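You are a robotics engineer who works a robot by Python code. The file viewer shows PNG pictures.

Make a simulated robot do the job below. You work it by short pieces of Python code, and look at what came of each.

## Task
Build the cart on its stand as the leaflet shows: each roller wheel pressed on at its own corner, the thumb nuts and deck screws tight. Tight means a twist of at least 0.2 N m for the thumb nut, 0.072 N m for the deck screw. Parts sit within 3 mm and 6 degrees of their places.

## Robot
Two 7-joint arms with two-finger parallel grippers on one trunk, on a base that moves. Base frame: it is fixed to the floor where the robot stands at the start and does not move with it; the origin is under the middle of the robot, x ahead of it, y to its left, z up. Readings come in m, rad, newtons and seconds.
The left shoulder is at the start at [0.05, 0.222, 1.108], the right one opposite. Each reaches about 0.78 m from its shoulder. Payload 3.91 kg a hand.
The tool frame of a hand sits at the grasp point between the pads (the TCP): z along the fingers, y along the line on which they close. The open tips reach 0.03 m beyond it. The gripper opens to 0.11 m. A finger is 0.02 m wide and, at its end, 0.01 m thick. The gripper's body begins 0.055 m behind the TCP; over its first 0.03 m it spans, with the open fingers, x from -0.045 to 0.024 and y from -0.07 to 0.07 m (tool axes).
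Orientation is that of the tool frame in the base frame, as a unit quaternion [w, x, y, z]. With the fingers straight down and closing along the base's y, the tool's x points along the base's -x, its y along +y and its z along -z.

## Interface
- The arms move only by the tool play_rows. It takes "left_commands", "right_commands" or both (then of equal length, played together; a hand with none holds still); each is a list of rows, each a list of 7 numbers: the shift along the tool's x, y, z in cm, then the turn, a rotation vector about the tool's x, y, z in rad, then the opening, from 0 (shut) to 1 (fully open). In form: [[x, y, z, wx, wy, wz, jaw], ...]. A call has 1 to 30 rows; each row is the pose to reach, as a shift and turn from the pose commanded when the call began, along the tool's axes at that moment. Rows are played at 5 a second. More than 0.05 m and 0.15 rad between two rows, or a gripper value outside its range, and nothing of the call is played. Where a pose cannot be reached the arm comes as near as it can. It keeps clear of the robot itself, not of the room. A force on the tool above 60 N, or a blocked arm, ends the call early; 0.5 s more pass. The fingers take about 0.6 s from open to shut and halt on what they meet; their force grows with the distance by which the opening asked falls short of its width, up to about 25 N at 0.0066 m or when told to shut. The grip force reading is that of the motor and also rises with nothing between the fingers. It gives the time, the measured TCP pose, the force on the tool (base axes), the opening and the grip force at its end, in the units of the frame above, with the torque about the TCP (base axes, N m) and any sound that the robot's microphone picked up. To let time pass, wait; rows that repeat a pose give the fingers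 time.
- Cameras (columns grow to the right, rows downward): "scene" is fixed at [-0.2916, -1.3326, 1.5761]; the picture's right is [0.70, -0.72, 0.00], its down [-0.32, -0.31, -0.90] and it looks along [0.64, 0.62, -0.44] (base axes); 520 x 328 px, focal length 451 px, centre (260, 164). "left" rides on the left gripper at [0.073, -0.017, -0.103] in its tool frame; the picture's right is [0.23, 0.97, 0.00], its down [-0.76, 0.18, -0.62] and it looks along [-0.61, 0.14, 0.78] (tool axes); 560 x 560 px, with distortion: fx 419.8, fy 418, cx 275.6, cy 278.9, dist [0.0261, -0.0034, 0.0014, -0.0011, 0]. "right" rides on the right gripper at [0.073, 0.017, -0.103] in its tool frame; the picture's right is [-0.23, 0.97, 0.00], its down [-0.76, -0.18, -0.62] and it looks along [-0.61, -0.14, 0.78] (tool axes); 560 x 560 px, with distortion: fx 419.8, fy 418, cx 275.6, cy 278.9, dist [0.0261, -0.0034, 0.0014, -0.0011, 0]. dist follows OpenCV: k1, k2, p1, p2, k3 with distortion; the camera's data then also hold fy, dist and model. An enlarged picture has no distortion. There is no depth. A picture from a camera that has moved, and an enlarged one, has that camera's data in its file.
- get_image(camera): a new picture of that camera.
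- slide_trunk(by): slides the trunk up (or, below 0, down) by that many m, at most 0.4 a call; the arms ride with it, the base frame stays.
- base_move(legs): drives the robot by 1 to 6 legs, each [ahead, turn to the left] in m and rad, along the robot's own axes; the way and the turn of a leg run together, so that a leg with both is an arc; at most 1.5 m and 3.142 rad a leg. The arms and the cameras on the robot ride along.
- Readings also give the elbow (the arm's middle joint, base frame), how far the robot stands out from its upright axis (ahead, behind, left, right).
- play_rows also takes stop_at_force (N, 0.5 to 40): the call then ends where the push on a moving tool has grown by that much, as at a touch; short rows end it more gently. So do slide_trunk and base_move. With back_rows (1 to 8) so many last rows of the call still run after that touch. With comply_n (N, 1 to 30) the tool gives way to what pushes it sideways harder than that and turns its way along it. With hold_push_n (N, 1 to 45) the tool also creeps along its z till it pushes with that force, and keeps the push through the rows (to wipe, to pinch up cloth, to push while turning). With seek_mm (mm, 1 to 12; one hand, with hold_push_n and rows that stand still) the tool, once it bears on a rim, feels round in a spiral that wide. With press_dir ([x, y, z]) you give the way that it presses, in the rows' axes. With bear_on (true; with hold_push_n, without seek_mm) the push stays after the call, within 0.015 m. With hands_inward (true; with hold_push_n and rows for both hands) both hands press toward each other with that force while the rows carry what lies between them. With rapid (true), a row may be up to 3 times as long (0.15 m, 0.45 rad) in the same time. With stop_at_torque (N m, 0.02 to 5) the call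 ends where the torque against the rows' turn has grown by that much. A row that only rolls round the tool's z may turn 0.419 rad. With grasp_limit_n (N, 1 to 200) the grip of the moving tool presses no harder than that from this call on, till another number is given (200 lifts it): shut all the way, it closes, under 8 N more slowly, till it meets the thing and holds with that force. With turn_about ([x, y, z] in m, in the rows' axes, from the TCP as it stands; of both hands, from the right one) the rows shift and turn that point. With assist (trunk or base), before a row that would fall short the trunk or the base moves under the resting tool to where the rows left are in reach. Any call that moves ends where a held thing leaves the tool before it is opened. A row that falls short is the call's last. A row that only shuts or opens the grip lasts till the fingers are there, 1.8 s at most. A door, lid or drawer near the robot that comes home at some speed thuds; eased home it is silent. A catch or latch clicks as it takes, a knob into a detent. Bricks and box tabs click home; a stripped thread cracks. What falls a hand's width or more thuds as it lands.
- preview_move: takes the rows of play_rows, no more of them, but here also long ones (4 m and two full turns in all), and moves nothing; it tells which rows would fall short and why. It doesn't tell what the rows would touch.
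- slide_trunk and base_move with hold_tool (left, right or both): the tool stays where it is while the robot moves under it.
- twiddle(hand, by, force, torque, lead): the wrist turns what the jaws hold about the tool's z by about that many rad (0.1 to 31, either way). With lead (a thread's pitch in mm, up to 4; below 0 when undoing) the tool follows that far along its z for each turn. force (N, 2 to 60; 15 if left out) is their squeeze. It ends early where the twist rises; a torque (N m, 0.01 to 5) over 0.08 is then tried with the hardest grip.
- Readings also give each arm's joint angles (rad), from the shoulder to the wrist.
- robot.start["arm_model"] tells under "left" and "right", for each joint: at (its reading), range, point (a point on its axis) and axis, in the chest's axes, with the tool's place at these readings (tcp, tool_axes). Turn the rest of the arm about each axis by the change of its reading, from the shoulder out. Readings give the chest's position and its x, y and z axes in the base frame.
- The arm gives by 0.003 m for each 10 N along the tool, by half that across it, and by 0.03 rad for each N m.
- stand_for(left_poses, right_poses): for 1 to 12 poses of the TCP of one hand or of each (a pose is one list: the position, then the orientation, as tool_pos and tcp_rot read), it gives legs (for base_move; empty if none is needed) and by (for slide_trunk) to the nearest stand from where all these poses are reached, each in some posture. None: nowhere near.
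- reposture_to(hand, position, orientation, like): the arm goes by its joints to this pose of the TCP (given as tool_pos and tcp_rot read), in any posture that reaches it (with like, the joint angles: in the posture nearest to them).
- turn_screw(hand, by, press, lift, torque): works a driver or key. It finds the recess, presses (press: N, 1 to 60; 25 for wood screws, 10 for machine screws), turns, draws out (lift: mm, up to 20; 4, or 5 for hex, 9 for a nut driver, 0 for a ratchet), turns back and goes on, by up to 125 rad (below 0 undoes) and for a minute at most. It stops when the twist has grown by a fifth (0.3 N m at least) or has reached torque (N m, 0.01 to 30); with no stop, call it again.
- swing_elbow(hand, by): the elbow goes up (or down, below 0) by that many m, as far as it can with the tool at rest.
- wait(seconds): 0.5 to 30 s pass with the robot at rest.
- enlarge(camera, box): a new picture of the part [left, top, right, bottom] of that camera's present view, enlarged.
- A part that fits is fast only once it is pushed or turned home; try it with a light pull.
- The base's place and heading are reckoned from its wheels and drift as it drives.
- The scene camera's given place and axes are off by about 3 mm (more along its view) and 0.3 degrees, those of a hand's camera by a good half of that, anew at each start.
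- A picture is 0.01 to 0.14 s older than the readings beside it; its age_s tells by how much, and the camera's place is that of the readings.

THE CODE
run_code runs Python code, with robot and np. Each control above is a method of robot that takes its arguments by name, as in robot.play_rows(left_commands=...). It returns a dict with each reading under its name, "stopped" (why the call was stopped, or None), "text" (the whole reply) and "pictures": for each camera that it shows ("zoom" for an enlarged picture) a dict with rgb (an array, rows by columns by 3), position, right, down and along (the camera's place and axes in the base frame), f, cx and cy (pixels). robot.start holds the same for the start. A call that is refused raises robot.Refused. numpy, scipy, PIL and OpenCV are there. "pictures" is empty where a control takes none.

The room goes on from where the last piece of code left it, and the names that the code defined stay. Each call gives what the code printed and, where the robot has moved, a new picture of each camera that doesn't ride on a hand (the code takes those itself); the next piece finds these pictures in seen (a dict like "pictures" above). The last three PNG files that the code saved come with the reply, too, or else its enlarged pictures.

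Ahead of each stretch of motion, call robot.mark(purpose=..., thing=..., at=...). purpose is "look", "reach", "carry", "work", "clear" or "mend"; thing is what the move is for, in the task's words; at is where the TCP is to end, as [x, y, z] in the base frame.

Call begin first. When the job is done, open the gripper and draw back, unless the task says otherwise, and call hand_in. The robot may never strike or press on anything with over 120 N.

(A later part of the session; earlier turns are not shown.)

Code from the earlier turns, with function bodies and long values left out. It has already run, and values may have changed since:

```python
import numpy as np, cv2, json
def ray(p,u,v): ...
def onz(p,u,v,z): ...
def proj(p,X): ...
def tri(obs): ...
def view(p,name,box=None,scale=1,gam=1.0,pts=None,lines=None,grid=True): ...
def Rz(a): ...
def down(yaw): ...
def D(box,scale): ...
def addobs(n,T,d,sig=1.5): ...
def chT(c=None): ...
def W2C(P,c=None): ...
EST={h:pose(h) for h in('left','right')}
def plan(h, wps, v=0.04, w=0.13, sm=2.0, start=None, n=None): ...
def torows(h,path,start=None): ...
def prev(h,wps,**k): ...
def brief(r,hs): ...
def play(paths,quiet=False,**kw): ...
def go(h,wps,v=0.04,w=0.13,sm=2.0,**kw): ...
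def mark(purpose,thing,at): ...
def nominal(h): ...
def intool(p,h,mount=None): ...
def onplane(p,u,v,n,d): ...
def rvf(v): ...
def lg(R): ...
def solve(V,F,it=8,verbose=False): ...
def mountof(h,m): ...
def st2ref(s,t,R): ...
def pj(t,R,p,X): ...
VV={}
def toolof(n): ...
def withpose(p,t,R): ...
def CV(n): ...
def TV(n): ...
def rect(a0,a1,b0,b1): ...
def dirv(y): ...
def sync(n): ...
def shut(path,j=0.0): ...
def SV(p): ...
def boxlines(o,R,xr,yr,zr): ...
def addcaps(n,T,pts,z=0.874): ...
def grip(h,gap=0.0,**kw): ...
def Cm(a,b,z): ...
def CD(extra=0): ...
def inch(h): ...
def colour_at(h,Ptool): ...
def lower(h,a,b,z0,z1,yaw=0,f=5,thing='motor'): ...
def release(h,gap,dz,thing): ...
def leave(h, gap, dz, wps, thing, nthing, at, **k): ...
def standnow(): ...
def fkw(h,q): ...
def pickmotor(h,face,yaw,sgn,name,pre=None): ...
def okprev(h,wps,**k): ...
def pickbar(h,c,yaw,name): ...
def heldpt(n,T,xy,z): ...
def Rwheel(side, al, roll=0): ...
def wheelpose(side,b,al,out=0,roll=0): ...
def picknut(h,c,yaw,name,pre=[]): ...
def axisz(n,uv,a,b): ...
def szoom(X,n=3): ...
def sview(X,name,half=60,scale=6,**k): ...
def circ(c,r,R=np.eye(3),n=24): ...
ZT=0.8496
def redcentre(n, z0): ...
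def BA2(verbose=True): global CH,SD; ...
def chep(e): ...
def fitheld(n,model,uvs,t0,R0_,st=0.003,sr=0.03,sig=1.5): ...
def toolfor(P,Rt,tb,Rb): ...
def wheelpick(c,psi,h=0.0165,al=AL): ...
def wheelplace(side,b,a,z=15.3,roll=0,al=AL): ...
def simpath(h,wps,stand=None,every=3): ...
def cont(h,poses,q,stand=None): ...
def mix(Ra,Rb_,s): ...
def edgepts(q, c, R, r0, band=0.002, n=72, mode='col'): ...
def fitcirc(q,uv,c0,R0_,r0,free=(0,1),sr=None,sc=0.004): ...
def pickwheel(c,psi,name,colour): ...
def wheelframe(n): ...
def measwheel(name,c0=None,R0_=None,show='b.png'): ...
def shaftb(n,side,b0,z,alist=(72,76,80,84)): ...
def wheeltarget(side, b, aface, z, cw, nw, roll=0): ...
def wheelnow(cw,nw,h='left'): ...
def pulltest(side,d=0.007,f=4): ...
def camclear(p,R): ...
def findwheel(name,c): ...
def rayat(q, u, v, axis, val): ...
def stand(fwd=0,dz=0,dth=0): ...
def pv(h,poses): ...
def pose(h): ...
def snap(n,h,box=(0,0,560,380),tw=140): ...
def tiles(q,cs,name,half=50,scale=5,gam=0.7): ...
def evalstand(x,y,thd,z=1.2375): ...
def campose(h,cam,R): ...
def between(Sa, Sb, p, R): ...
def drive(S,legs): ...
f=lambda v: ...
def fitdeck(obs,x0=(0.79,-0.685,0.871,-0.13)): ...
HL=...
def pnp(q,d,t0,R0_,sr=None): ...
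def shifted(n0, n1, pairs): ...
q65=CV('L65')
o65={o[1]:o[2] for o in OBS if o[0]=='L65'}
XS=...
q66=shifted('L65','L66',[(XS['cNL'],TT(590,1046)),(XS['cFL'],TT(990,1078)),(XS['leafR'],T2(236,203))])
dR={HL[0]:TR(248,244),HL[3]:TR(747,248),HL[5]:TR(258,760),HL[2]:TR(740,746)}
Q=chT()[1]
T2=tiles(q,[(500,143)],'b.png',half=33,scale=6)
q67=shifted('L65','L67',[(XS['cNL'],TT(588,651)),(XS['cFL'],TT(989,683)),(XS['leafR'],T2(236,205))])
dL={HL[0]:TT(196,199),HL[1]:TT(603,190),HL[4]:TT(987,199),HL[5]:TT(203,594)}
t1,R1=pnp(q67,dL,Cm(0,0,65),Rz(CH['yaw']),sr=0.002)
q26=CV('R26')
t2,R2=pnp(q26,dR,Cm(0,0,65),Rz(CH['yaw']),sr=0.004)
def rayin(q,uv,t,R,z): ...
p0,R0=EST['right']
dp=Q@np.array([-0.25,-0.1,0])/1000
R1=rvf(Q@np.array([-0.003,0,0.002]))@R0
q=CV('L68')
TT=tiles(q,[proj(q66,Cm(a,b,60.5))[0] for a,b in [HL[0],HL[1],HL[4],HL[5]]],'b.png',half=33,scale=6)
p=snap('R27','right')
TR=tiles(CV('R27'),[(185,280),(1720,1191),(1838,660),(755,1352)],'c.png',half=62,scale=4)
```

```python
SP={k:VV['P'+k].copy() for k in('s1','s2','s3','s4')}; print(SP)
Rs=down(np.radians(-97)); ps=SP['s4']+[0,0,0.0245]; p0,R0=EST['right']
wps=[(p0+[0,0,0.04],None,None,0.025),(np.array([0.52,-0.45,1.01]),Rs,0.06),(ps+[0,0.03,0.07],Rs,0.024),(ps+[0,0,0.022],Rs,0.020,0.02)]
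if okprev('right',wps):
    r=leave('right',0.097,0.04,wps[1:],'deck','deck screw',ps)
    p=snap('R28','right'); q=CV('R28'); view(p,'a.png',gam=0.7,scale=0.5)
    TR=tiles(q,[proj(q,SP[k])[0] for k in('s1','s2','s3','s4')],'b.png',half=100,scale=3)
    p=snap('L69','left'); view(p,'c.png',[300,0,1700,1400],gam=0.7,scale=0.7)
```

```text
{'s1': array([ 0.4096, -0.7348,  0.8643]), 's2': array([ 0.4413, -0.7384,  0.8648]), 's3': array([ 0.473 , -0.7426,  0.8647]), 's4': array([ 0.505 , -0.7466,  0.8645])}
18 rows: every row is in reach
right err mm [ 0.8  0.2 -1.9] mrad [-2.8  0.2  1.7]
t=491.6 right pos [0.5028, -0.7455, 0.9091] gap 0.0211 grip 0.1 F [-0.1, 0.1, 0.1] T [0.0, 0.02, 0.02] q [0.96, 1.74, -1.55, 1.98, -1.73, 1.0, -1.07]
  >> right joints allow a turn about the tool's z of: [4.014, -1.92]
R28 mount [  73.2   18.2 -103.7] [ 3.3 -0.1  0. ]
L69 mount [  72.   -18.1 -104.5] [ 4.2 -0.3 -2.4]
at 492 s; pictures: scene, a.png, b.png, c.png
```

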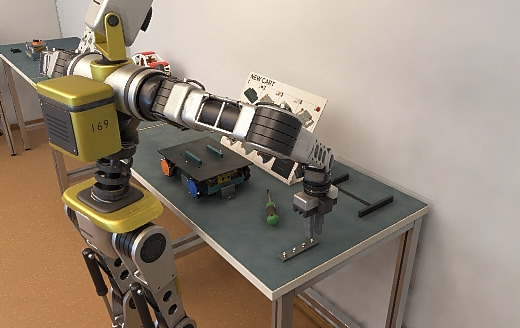

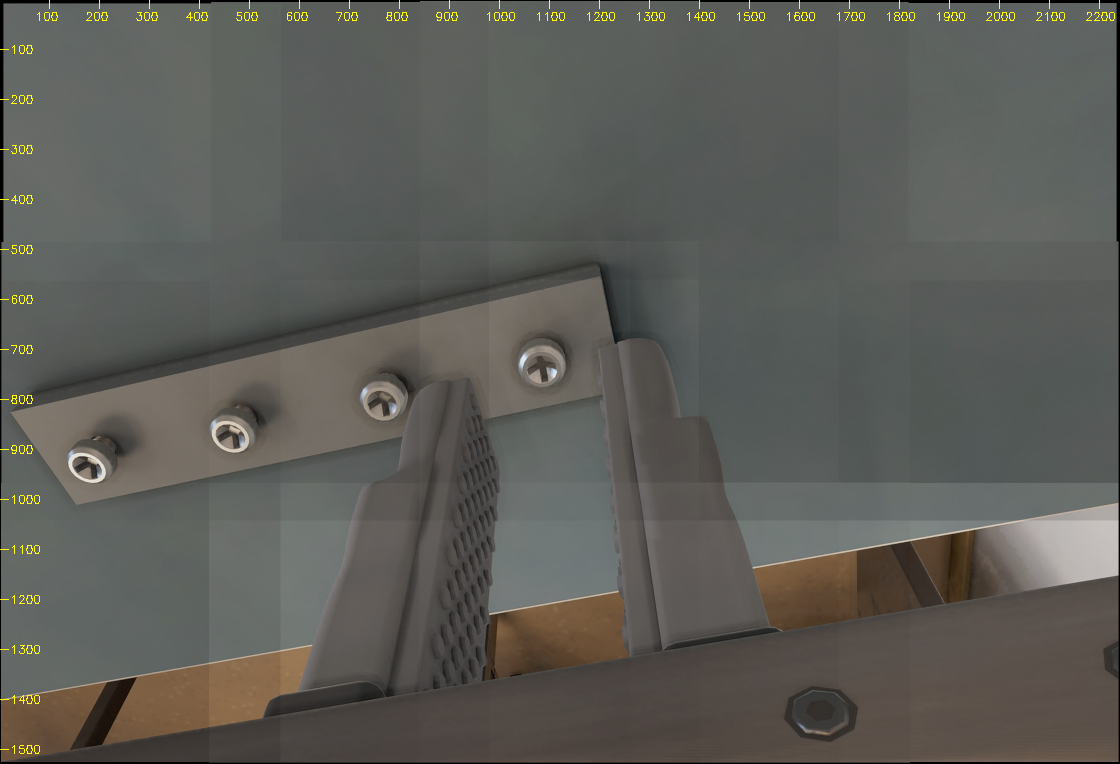

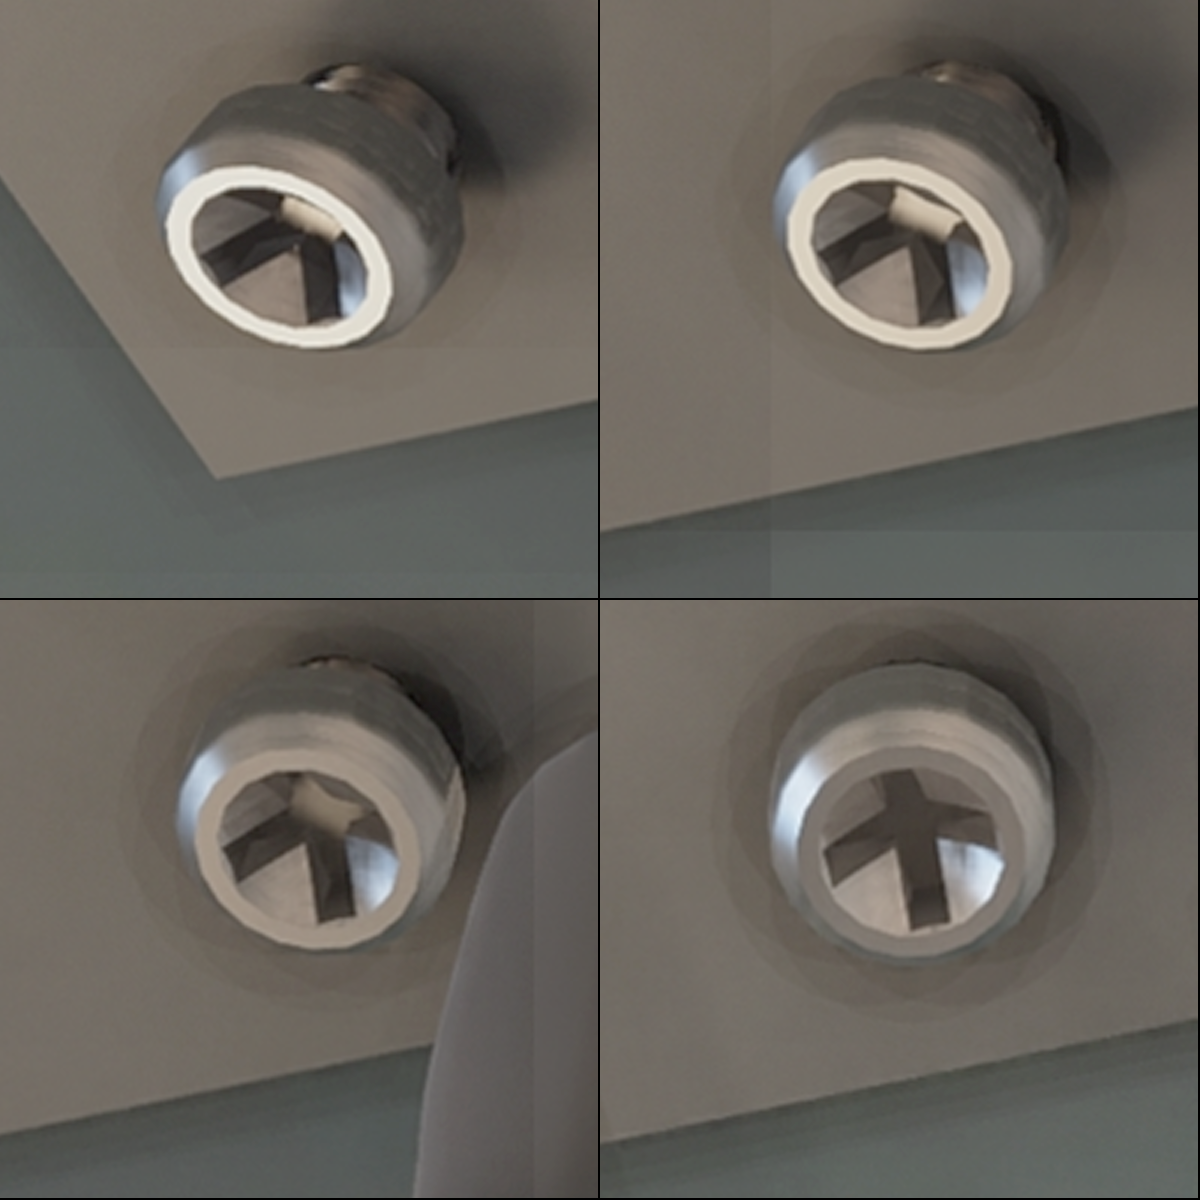

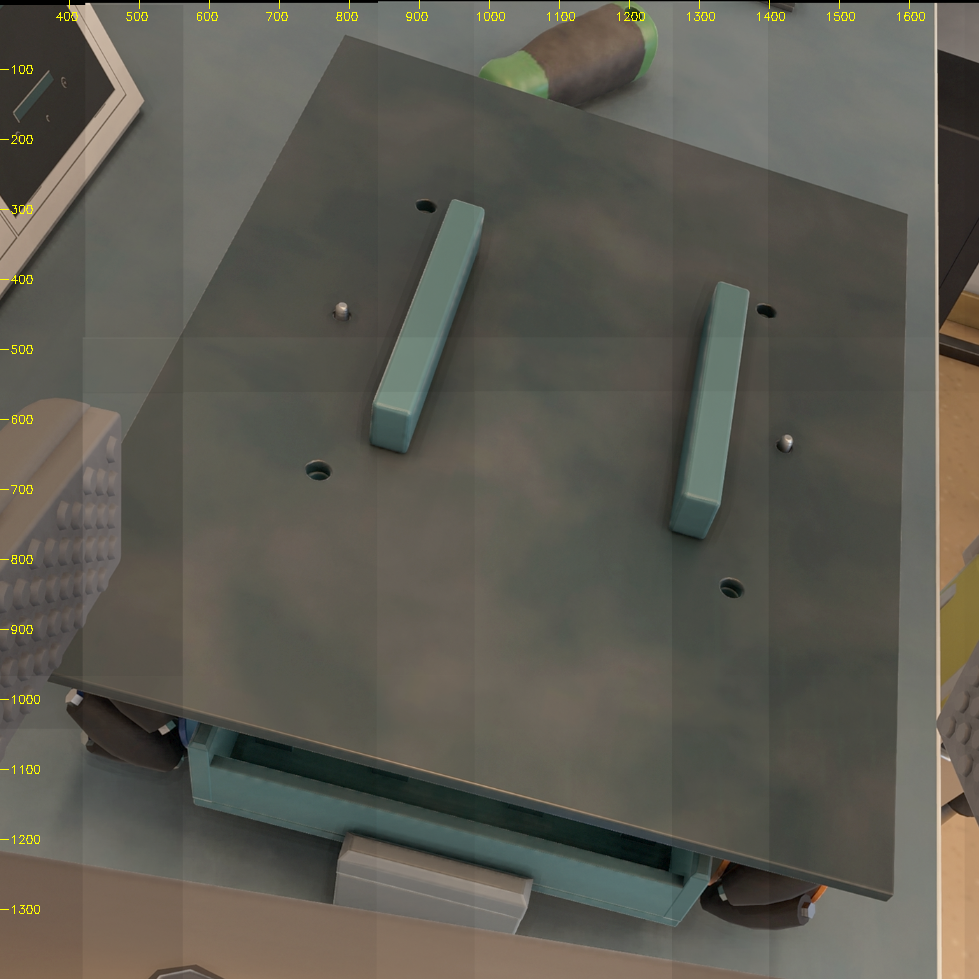

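```python
addobs('R28',TR,{'s1':(279,257),'s2':(900,254),'s3':(307,848),'s4':(912,851)},sig=1)
BA2(0); sync('R28'); q=CV('R28'); SP={k:VV['P'+k].copy() for k in('s1','s2','s3','s4')}; print(SP, np.round(SD['Ps4']*1000,2))
for k in('rka','rkb','rkc'): print(k,VV['P'+k],np.round(proj(q,VV['P'+k])[0]))
c=SP['s1']; u,v=proj(q,c)[0]
L=[circ(c,0.004,n=36),circ(c-[0,0,0.001],0.005,n=36),circ(c-[0,0,0.0038],0.005,n=36),circ(c-[0,0,0.009],0.0025,n=36)]
view(q,'a.png',[u-80,v-90,u+90,v+70],6,lines=L,gam=0.7)
print(np.round(onz(q,1201,555,0.856),4),np.round(onz(q,1198,527,ZT),4),np.round(onz(q,1201,555,0.855),4))
```

```text
{'s1': array([ 0.4095, -0.7344,  0.8648]), 's2': array([ 0.4414, -0.7384,  0.8649]), 's3': array([ 0.4731, -0.7425,  0.8647]), 's4': array([ 0.505 , -0.7466,  0.8646])} [0.35 0.36 0.58]
rka [ 0.3974 -0.7206  0.8576] [ 18. 826.]
rkb [ 0.3943 -0.7443  0.8571] [ 152. 1009.]
rkc [ 0.5177 -0.7601  0.8567] [1248.  779.]
[ 0.5204 -0.7369  0.856 ] [ 0.5205 -0.7365  0.8496] [ 0.5203 -0.7372  0.855 ]
at 492 s; pictures: a.png
```

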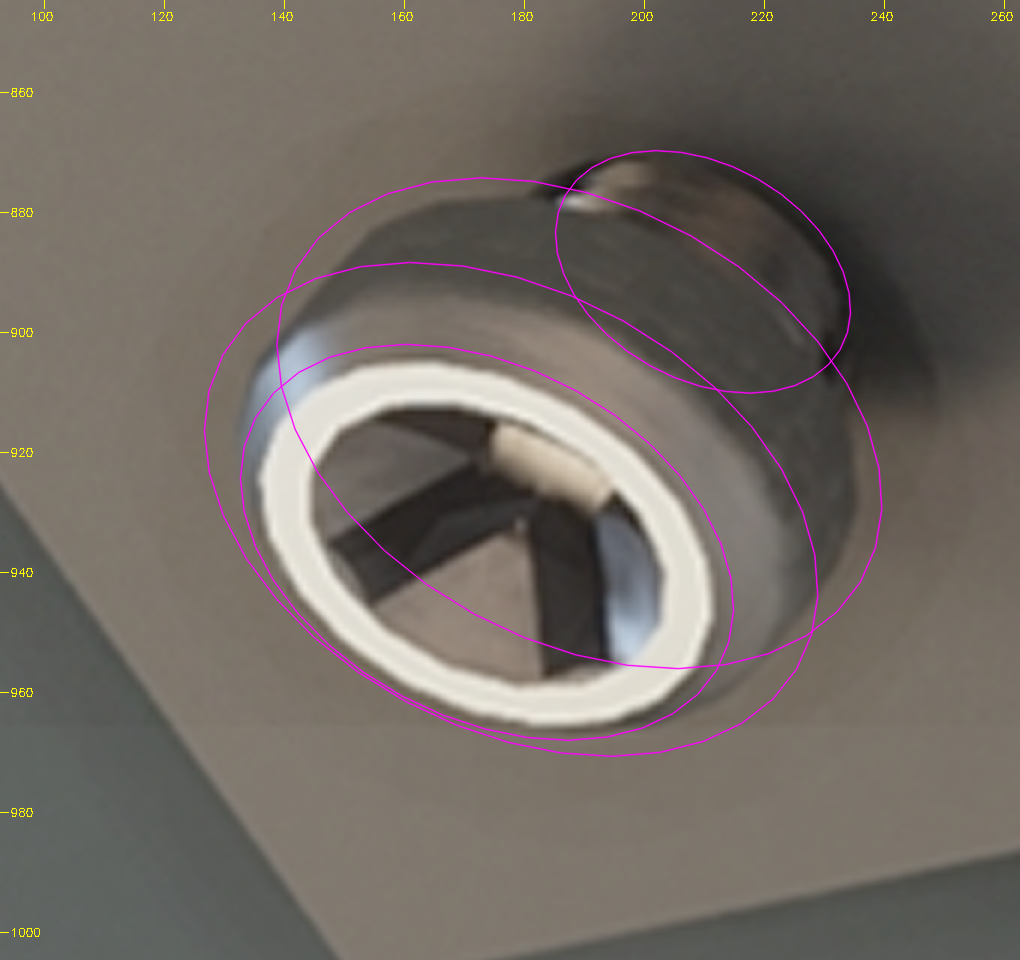

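```python
def headfit(name,c0,R0_=None,show='b.png',world=False):
    q=CV(name) if world else TV(name); c=np.array(c0,float); R=np.eye(3) if R0_ is None else R0_
    u,v=proj(q,c)[0]; T=tiles(q,[(u,v)],show,half=110,scale=4); return q,T
def pickscrew(k,name,yaw=-97):
    Rs=down(np.radians(yaw)); ps=SP[k]+[0,0,0.0238]; mark('reach','deck screw',ps)
    r=go('right',[(ps+[0,0,0.008],Rs,None,0.01),(ps,Rs,None,0.004)],sm=1,stop_at_force=3)
    if r['stopped']: return None
    grip('right',0)
    p=snap(name,'right',box=(140,100,420,320),tw=94)
    return headfit(name,[0,0,0.0238])
q,TH=pickscrew('s4','R29'); view(q,'a.png',gam=0.7,scale=0.5)
```

```text
right err mm [ 0.8 -1.1  2.1] mrad [-2.8  0.2  1.3]
t=493.1 right pos [0.5035, -0.7457, 0.8905] gap 0.0211 grip 0.1 F [0.0, 0.3, -0.3] T [-0.01, 0.01, 0.0] q [0.93, 1.7, -1.57, 1.95, -1.75, 0.95, -1.05]
  >> right joints allow a turn about the tool's z of: [4.014, -1.92]
right err mm [ 0.7 -1.1  2. ] mrad [-2.8  0.2  1.3]
t=493.6 right pos [0.5034, -0.7457, 0.8904] gap 0.0082 grip 25.0 F [-0.1, 0.2, -0.5] T [0.01, 0.02, 0.0] q [0.93, 1.7, -1.57, 1.94, -1.75, 0.95, -1.05]
  >> right joints allow a turn about the tool's z of: [4.014, -1.92]
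R29 mount [  73.3   16.6 -103. ] [ 1.3 -0.5 -0.3]
at 494 s; pictures: scene, b.png, a.png
```

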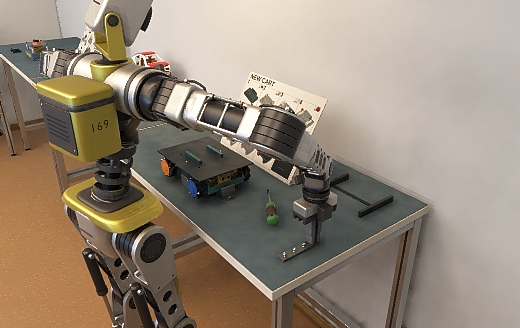

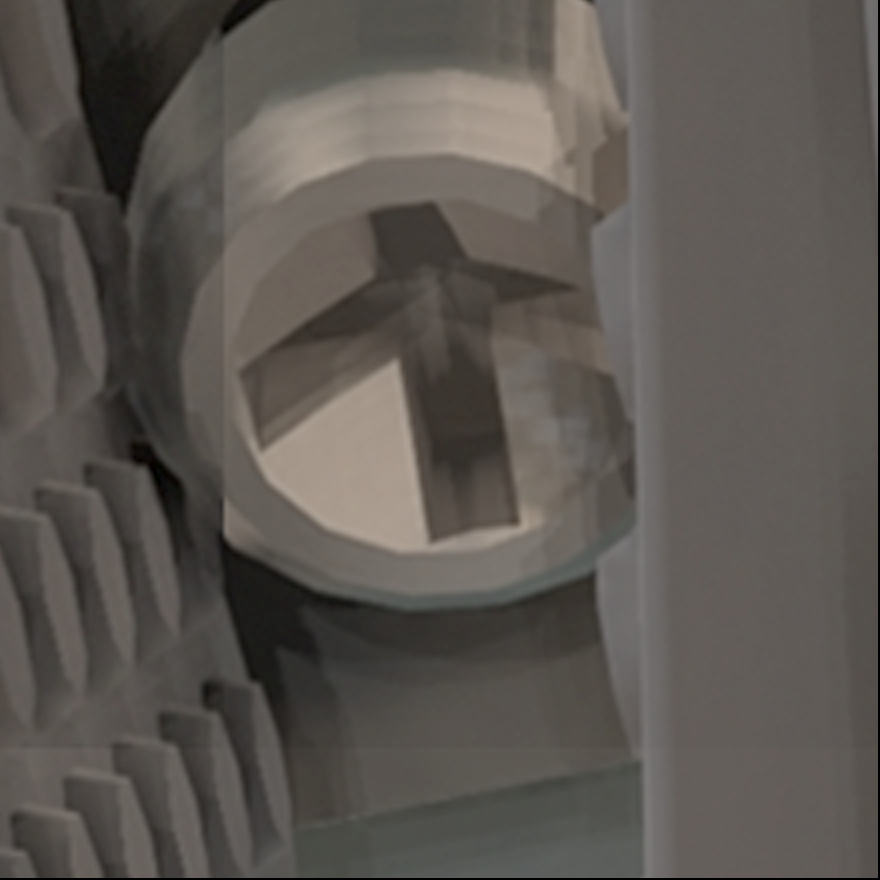

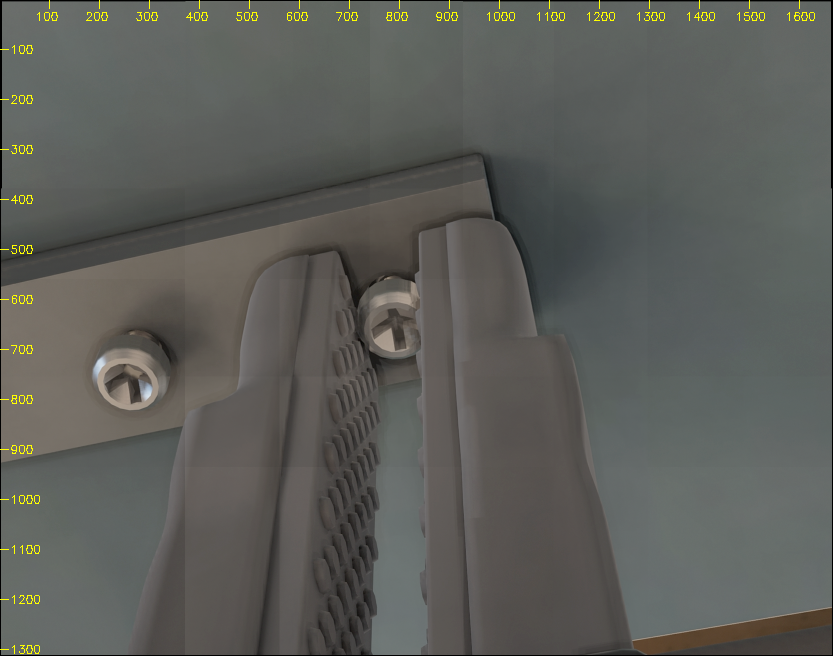

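```python
hc=TH(430,375); print(np.round(rayin(TV('R29'),hc,np.zeros(3),np.eye(3),25.0),2),np.round(rayin(TV('R29'),hc,np.zeros(3),np.eye(3),26.0),2))
HOLES={'FR':(54.1,-58.2),'NR':(-54.1,-58.2),'FL':(54.1,58.2),'NL':(-54.1,58.2)}
PSI={'FR':-80,'NL':-80,'FL':-100,'NR':-100}
def carryscrew(hole,off=(0,0)):
    a,b=HOLES[hole]; Rp=CD(np.radians(PSI[hole])); p0,R0=EST['right']; ph=Cm(a,b,109)-Rp@np.array([off[0],off[1],0])/1000
    wps=[(p0+[0,0,0.012],R0,None,0.006),(p0+[0,0,0.04],R0,None,0.025),(Cm(a*0.6,-215,128),Rp),(ph+[0,0,0.022]+chT()[1]@np.array([0,-0.012,0]),Rp),(ph,Rp,None,0.012)]
    if not okprev('right',wps): return None
    mark('carry','deck screw',ph-[0,0,0.015]); return go('right',wps)
r=carryscrew('FR',(0.3,0))
if r:
    p=snap('R30','right'); view(p,'a.png',gam=0.7,scale=0.5)
    p=snap('L70','left'); q=CV('L70'); u,v=proj(q,Cm(54.1,-58.2,72))[0]; view(p,'b.png',[u-110,v-110,u+110,v+90],gam=0.7,scale=5)
```

```text
[ 0.49 -0.09 25.  ] [-0.05 -0.23 26.  ]
18 rows: every row is in reach
right err mm [-0.  1.  3.] mrad [ 0.1 -2.8  1.2]
t=497.6 right pos [0.5754, -0.3387, 0.9905] gap 0.0082 grip 25.1 F [-0.3, 0.1, -1.0] T [0.01, -0.01, 0.0] q [1.22, 0.52, -1.39, 1.98, -1.85, 1.69, -0.1]
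  >> right joints allow a turn about the tool's z of: [3.142, -2.967]
R30 mount [  71.6   16.4 -101.8] [-1.1 -2.4  2.9]
L70 mount [  72.1  -18.1 -104.4] [ 4.2 -0.4 -2.4]
at 498 s; pictures: scene, a.png, b.png
```

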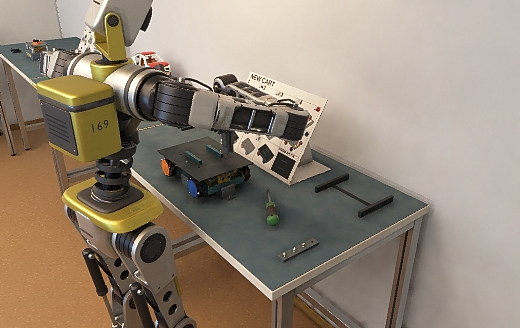

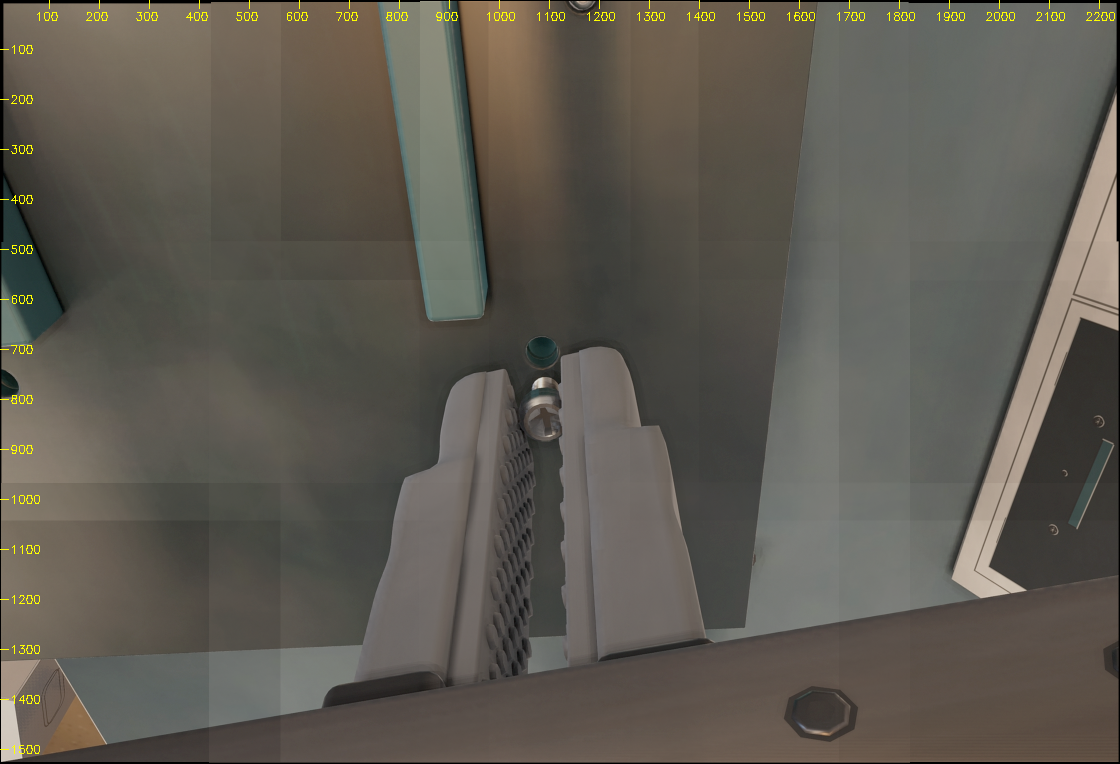

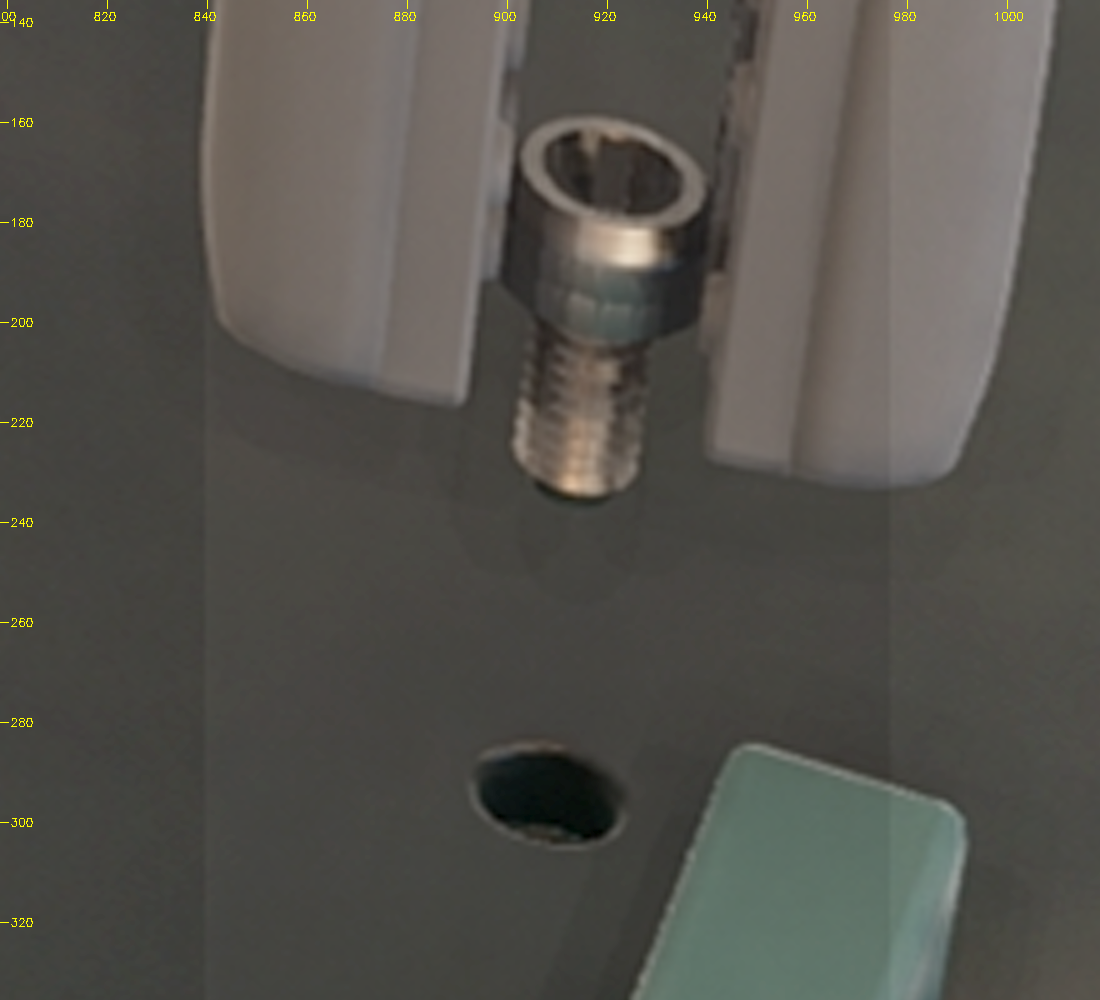

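```python
TL_=D([int(u-110),int(v-110)],5); print(u,v)
import math
pz=snap('R30z','right',box=(226,150,320,244),tw=94); qz=CV('R30z')
TZ=tiles(qz,[proj(qz,Cm(54.1,-58.2,73))[0]],'a.png',half=200,scale=3)
TR=tiles(CV('R30'),[(1490,1255),(10,770),(1165,5),(1907,1158)],'b.png',half=50,scale=4)
TL2=tiles(q,[(1347,840),(756,673),(1395,445),(910,294),(1422,628),(790,440)],'c.png',half=22,scale=9)
```

```text
909.72993102255 246.5490615135069
R30z mount [  71.6   16.4 -101.8] [-1.1 -2.4  2.9]
at 498 s; pictures: a.png, b.png, c.png
```

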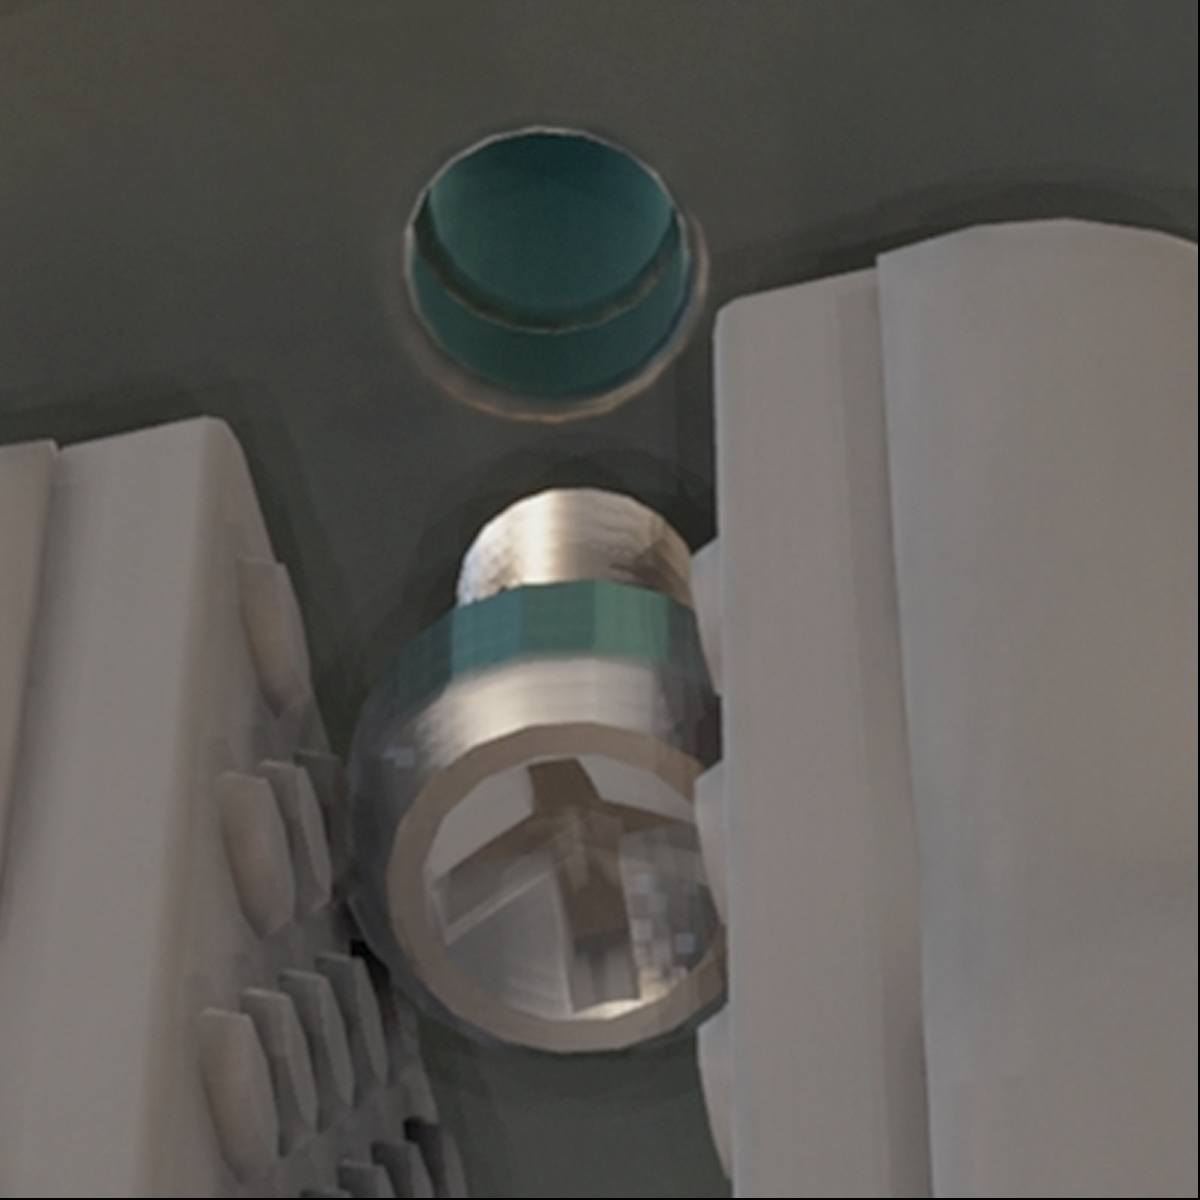

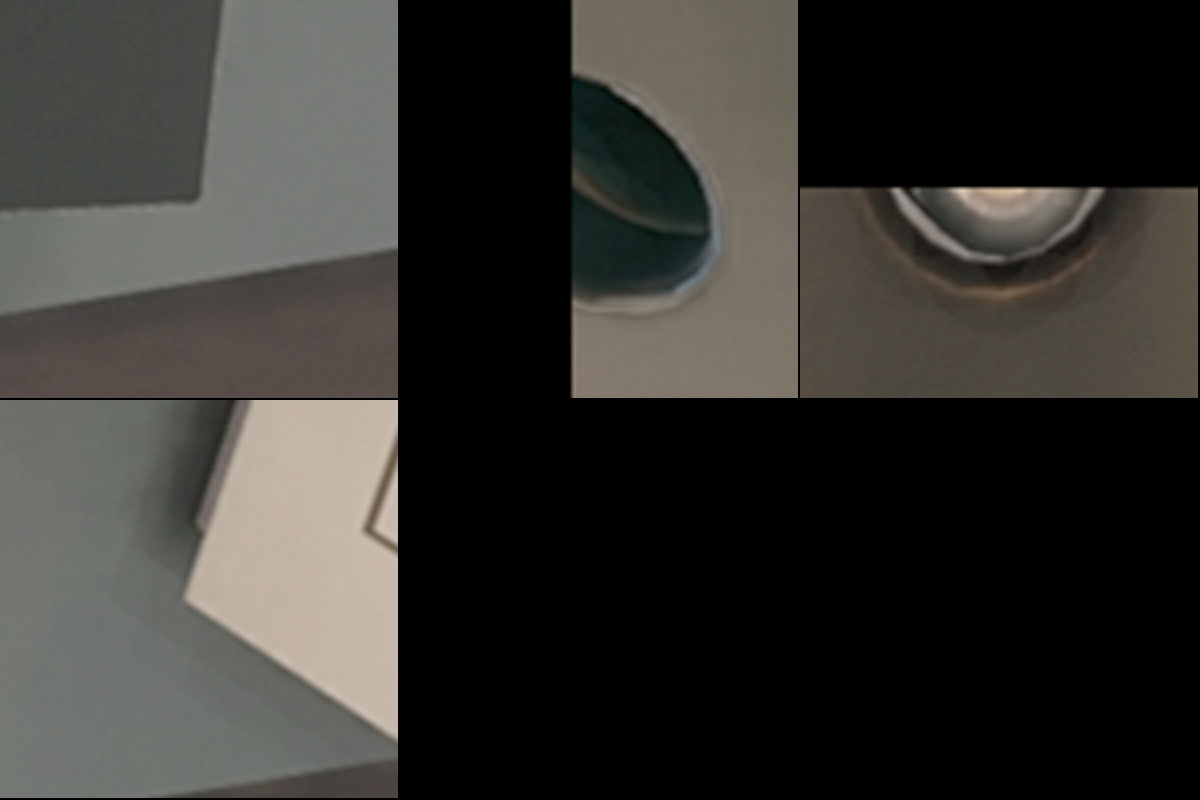

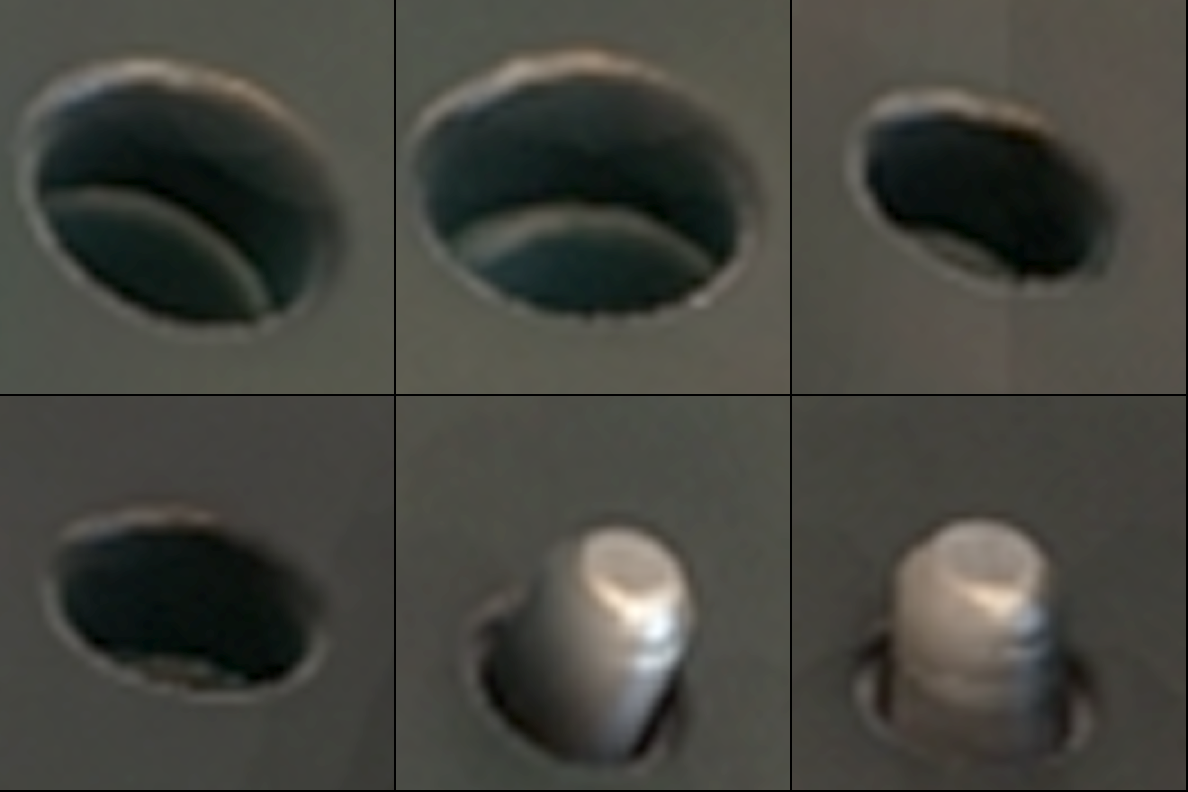

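```python
addobs('L70',TL2,{'@hNL':(186,200),'@hFL':(586,190),'@hNR':(983,191),'@hFR':(187,604),'pinN':(628,564),'pinF':(983,555)},sig=0.8)
print([np.round(rayat(CV('L70'),*TL2(*uv),2,60.2),2).tolist() for uv in [(186,200),(586,190),(983,191),(187,604)]])
def rel(ql,qr,pts,ref):
    P={k:tri([(ql,*a),(qr,*b)]) for k,(a,b) in pts.items()}
    for k in P: print(k,np.round(W2C(P[k][0])*1000,2),'rel',np.round(chT()[1].T@(P[k][0]-P[ref][0])*1000,2),np.round(P[k][1],4) if np.ndim(P[k][1])<2 else '')
    return {k:chT()[1].T@(P[k][0]-P[ref][0])*1000 for k in P}
d=rel(CV('L70'),qz,{'hole':(TL_(549,796),TZ(549,270)),'head':(TL_(614,169),TZ(573,886)),'tip':(TL_(576,455),TZ(582,598))},'hole')
t,R=toolof('R30z'); t,R=st2ref(VV['S3'],t,R); print('tool',np.round(W2C(t)*1000,1),np.round(chT()[1].T@R[:,2],4))
```

```text
[[-54.59, 56.96, 60.2], [54.08, 56.37, 60.2], [-55.06, -59.59, 60.2], [53.43, -60.09, 60.2]]
hole [ 52.91 -55.19  63.39] rel [0. 0. 0.] [0.24 0.24]
head [ 53.49 -55.37  89.99] rel [ 0.58 -0.18 26.6 ] [0.23 0.23]
tip [ 53.62 -55.54  78.02] rel [ 0.71 -0.35 14.63] [0.25 0.25]
tool [ 53.7 -57.9 111.3] [ 0.0028 -0.0005 -1.    ]
at 498 s; pictures: none, as the robot has not moved
```

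```python
def insertscrew(d,f=3,extra=7.5):
    p0,R0=EST['right']; Q=chT()[1]; dp=-Q@np.array([d[0],d[1],0])/1000; z0=pose('right')[0][2]
    r=go('right',[(p0+dp+[0,0,-(d[2]-6)/1000],R0,None,0.005),(p0+dp+[0,0,-(d[2]+extra)/1000],R0,None,0.002)],sm=1,stop_at_force=f)
    print('went down',round((z0-pose('right')[0][2])*1000,1)); return r
def lookL(name,hole,z=66,f='b.png'):
    a,b=HOLES[hole]; q=CV('L70'); u,v=proj(q,Cm(a,b,z))[0]/4
    l=int(np.clip(u-47,0,466)); t=int(np.clip(v-47,0,466)); p=snap(name,'left',box=(l,t,l+94,t+94),tw=94); q=CV(name)
    return q,tiles(q,[proj(q,Cm(a,b,z))[0]],f,half=150,scale=4)
def lookR(name,f='a.png'):
    p=snap(name,'right',box=(226,150,320,244),tw=94); q=CV(name); t,R=toolof(name); t,R=st2ref(VV['S3'],t,R)
    return q,tiles(q,[proj(q,t+R@np.array([0,0,0.036]))[0]],f,half=200,scale=3)
r=insertscrew([0.68,-0.3,14.6])
ql,TLz=lookL('L71','FR'); qr,TZ=lookR('R31')
```

```text
right err mm [0.5 0.4 6.5] mrad [ 0.1 -2.8  1.2]
STOPPED stopped in row 9 (right hand): the force on the tool changed by as much as was asked; the commanded pose now lies on the row's line, as far along as the tool got
t=499.9 right pos [0.5753, -0.3389, 0.9719] gap 0.0082 grip 25.2 F [0.9, 0.5, 0.6] T [0.01, 0.02, -0.03] q [1.19, 0.52, -1.42, 1.97, -1.89, 1.66, -0.12]
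  >> right joints allow a turn about the tool's z of: [3.316, -2.967] | stopped in row 9 (right hand): the force on the tool changed by as much as was asked; the commanded pose now lies on the row's line, as far along as the tool got
went down 18.6
L71 mount [  72.3  -18.6 -104.3] [1.  3.3 1.7]
R31 mount [  72.5   16.8 -103.1] [-1.8 -2.9  2.1]
at 500 s; pictures: scene, b.png, a.png
```

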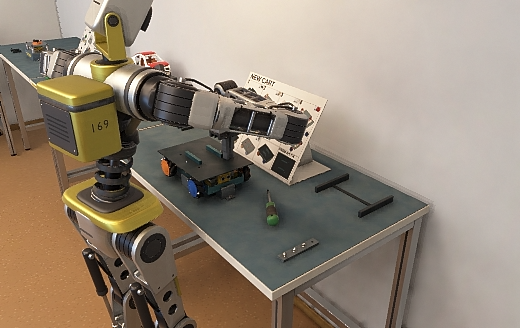

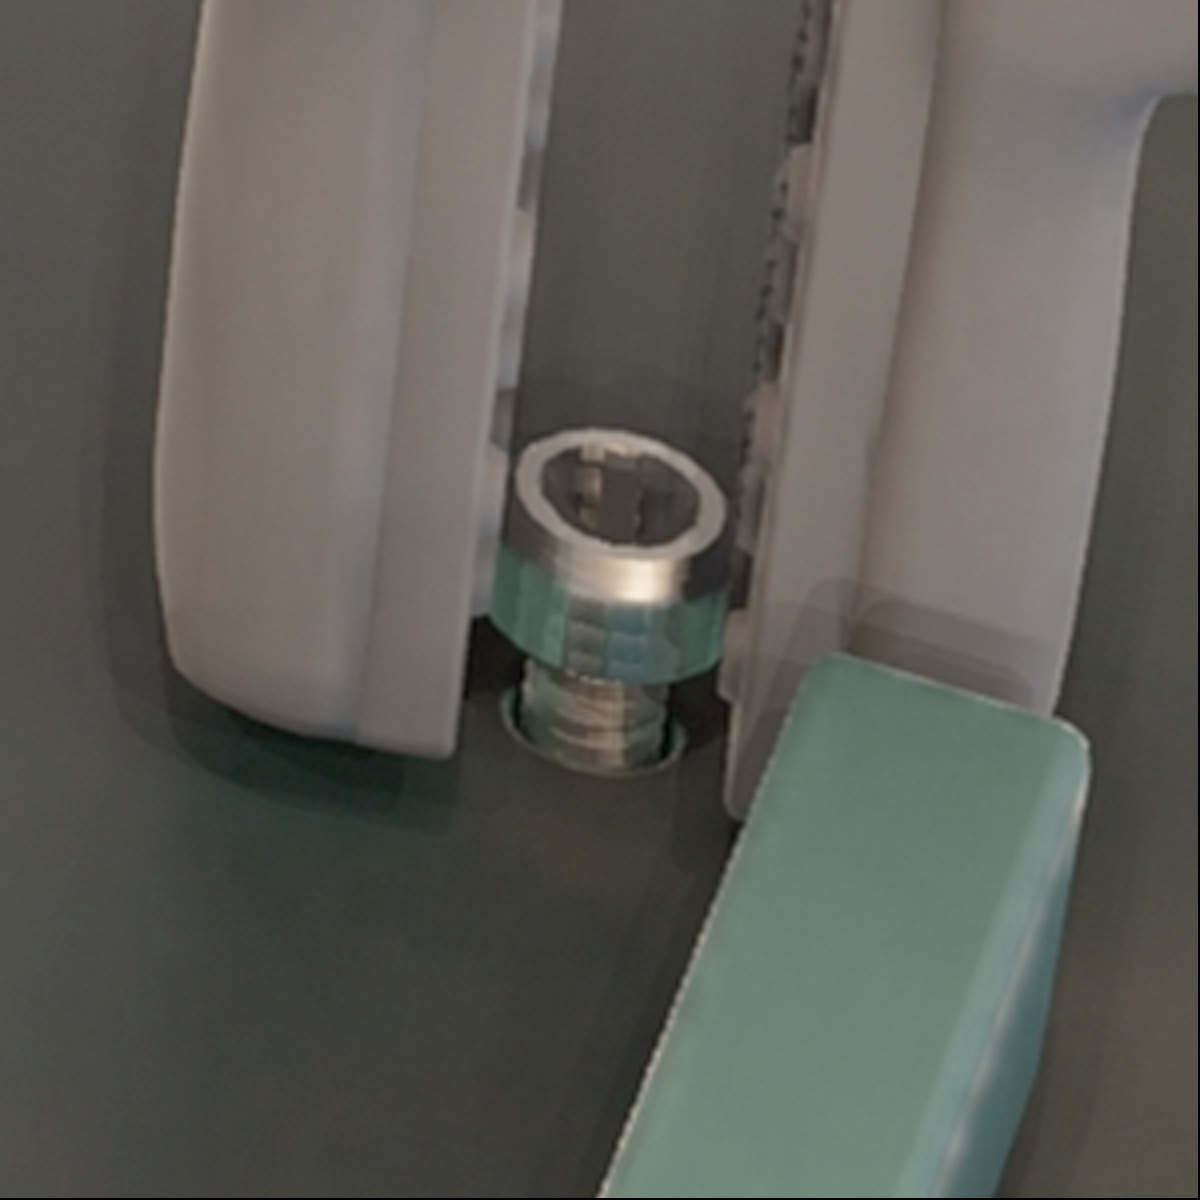

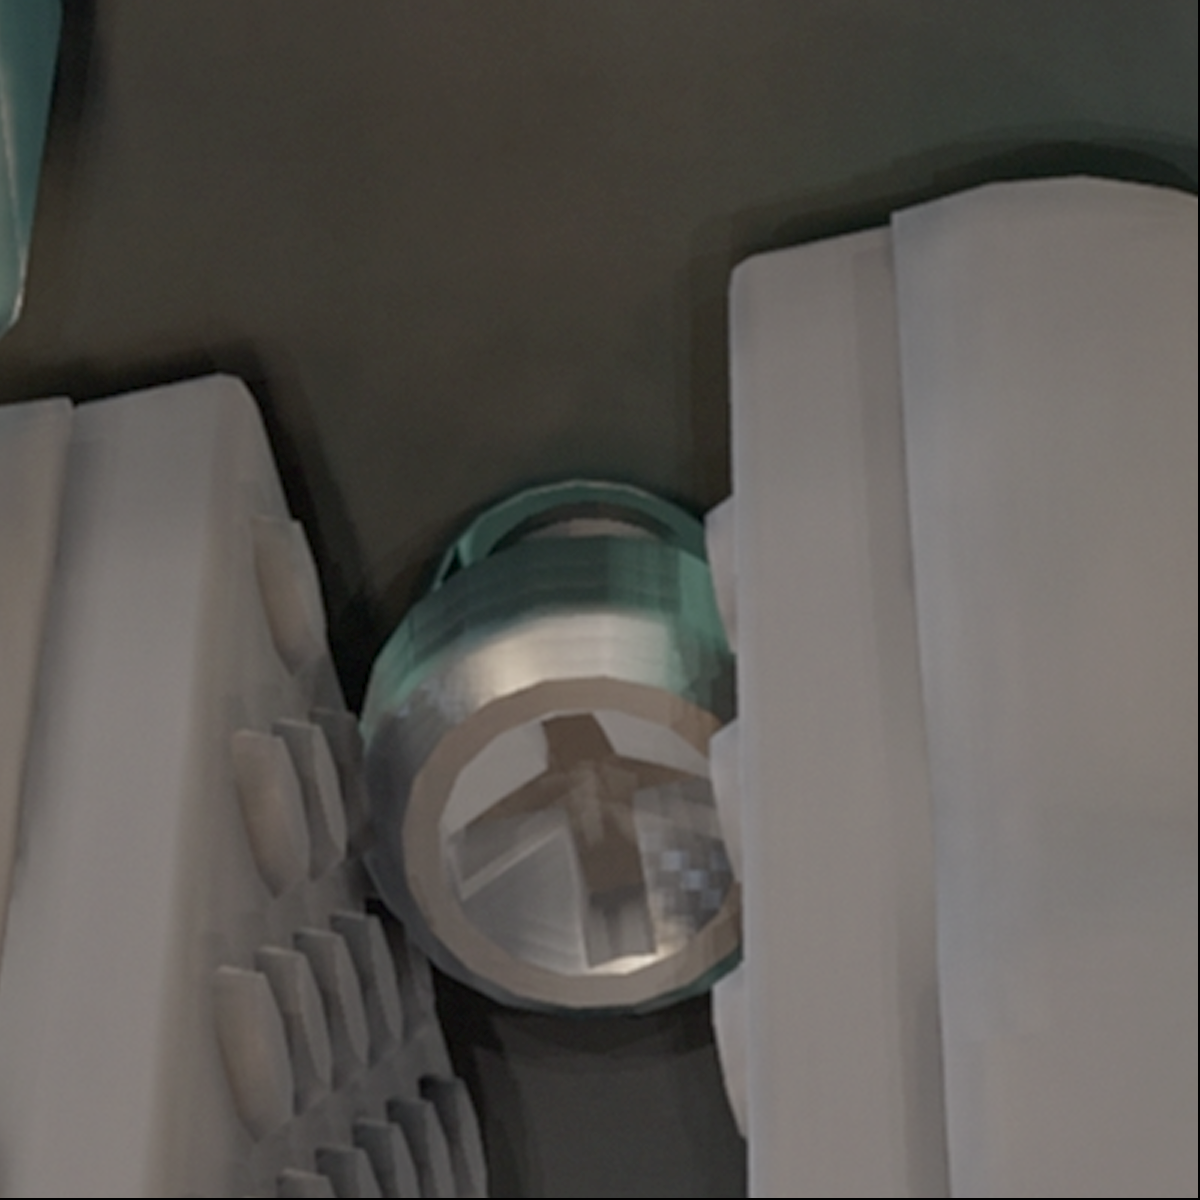

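```python
def nextscrew(k,name):
    Rs=down(np.radians(-97)); ps=SP[k]+[0,0,0.0238]; p0,R0=EST['right']
    wps=[(Cm(W2C(p0)[0]*500-20,-215,125),Rs,0.02),(ps+[0,0.025,0.065],Rs,0.02),(ps+[0,0,0.02],Rs,0.020,0.02)]
    if not okprev('right',[(p0+[0,0,0.03],None,None,0.02)]+wps): return
    pre=release('right',0.016,0.03,'deck screw'); play({'right':pre},quiet=True); mark('reach','deck screw',ps)
    go('right',[(p0+[0,0,0.012],None,None,0.008),(p0+[0,0,0.033],None,None,0.025)]+wps)
    p=snap(name,'right'); q=CV(name)
    return q,tiles(q,[proj(q,SP[j])[0] for j in('s1','s2','s3') if j<=k],'a.png',half=70,scale=3)
q,TR=nextscrew('s3','R32')
ql,TLz=lookL('L72','FR')
```

```text
17 rows: every row is in reach
right err mm [-1.9 -1.8 -1. ] mrad [ 2.8 -0.2  2.8]
t=504.2 right pos [0.4689, -0.7419, 0.9075] gap 0.0199 grip 0.0 F [1.1, 0.2, 0.8] T [0.0, 0.02, -0.03] q [0.92, 1.82, -1.6, 2.07, -1.77, 0.92, -1.05]
  >> right joints allow a turn about the tool's z of: [4.014, -1.92]
R32 mount [  72.7   17.2 -103.8] [ 3.8 -1.4 -1.2]
L72 mount [  72.2  -18.3 -104.4] [2.3 0.6 0.4]
at 504 s; pictures: scene, a.png, b.png
```

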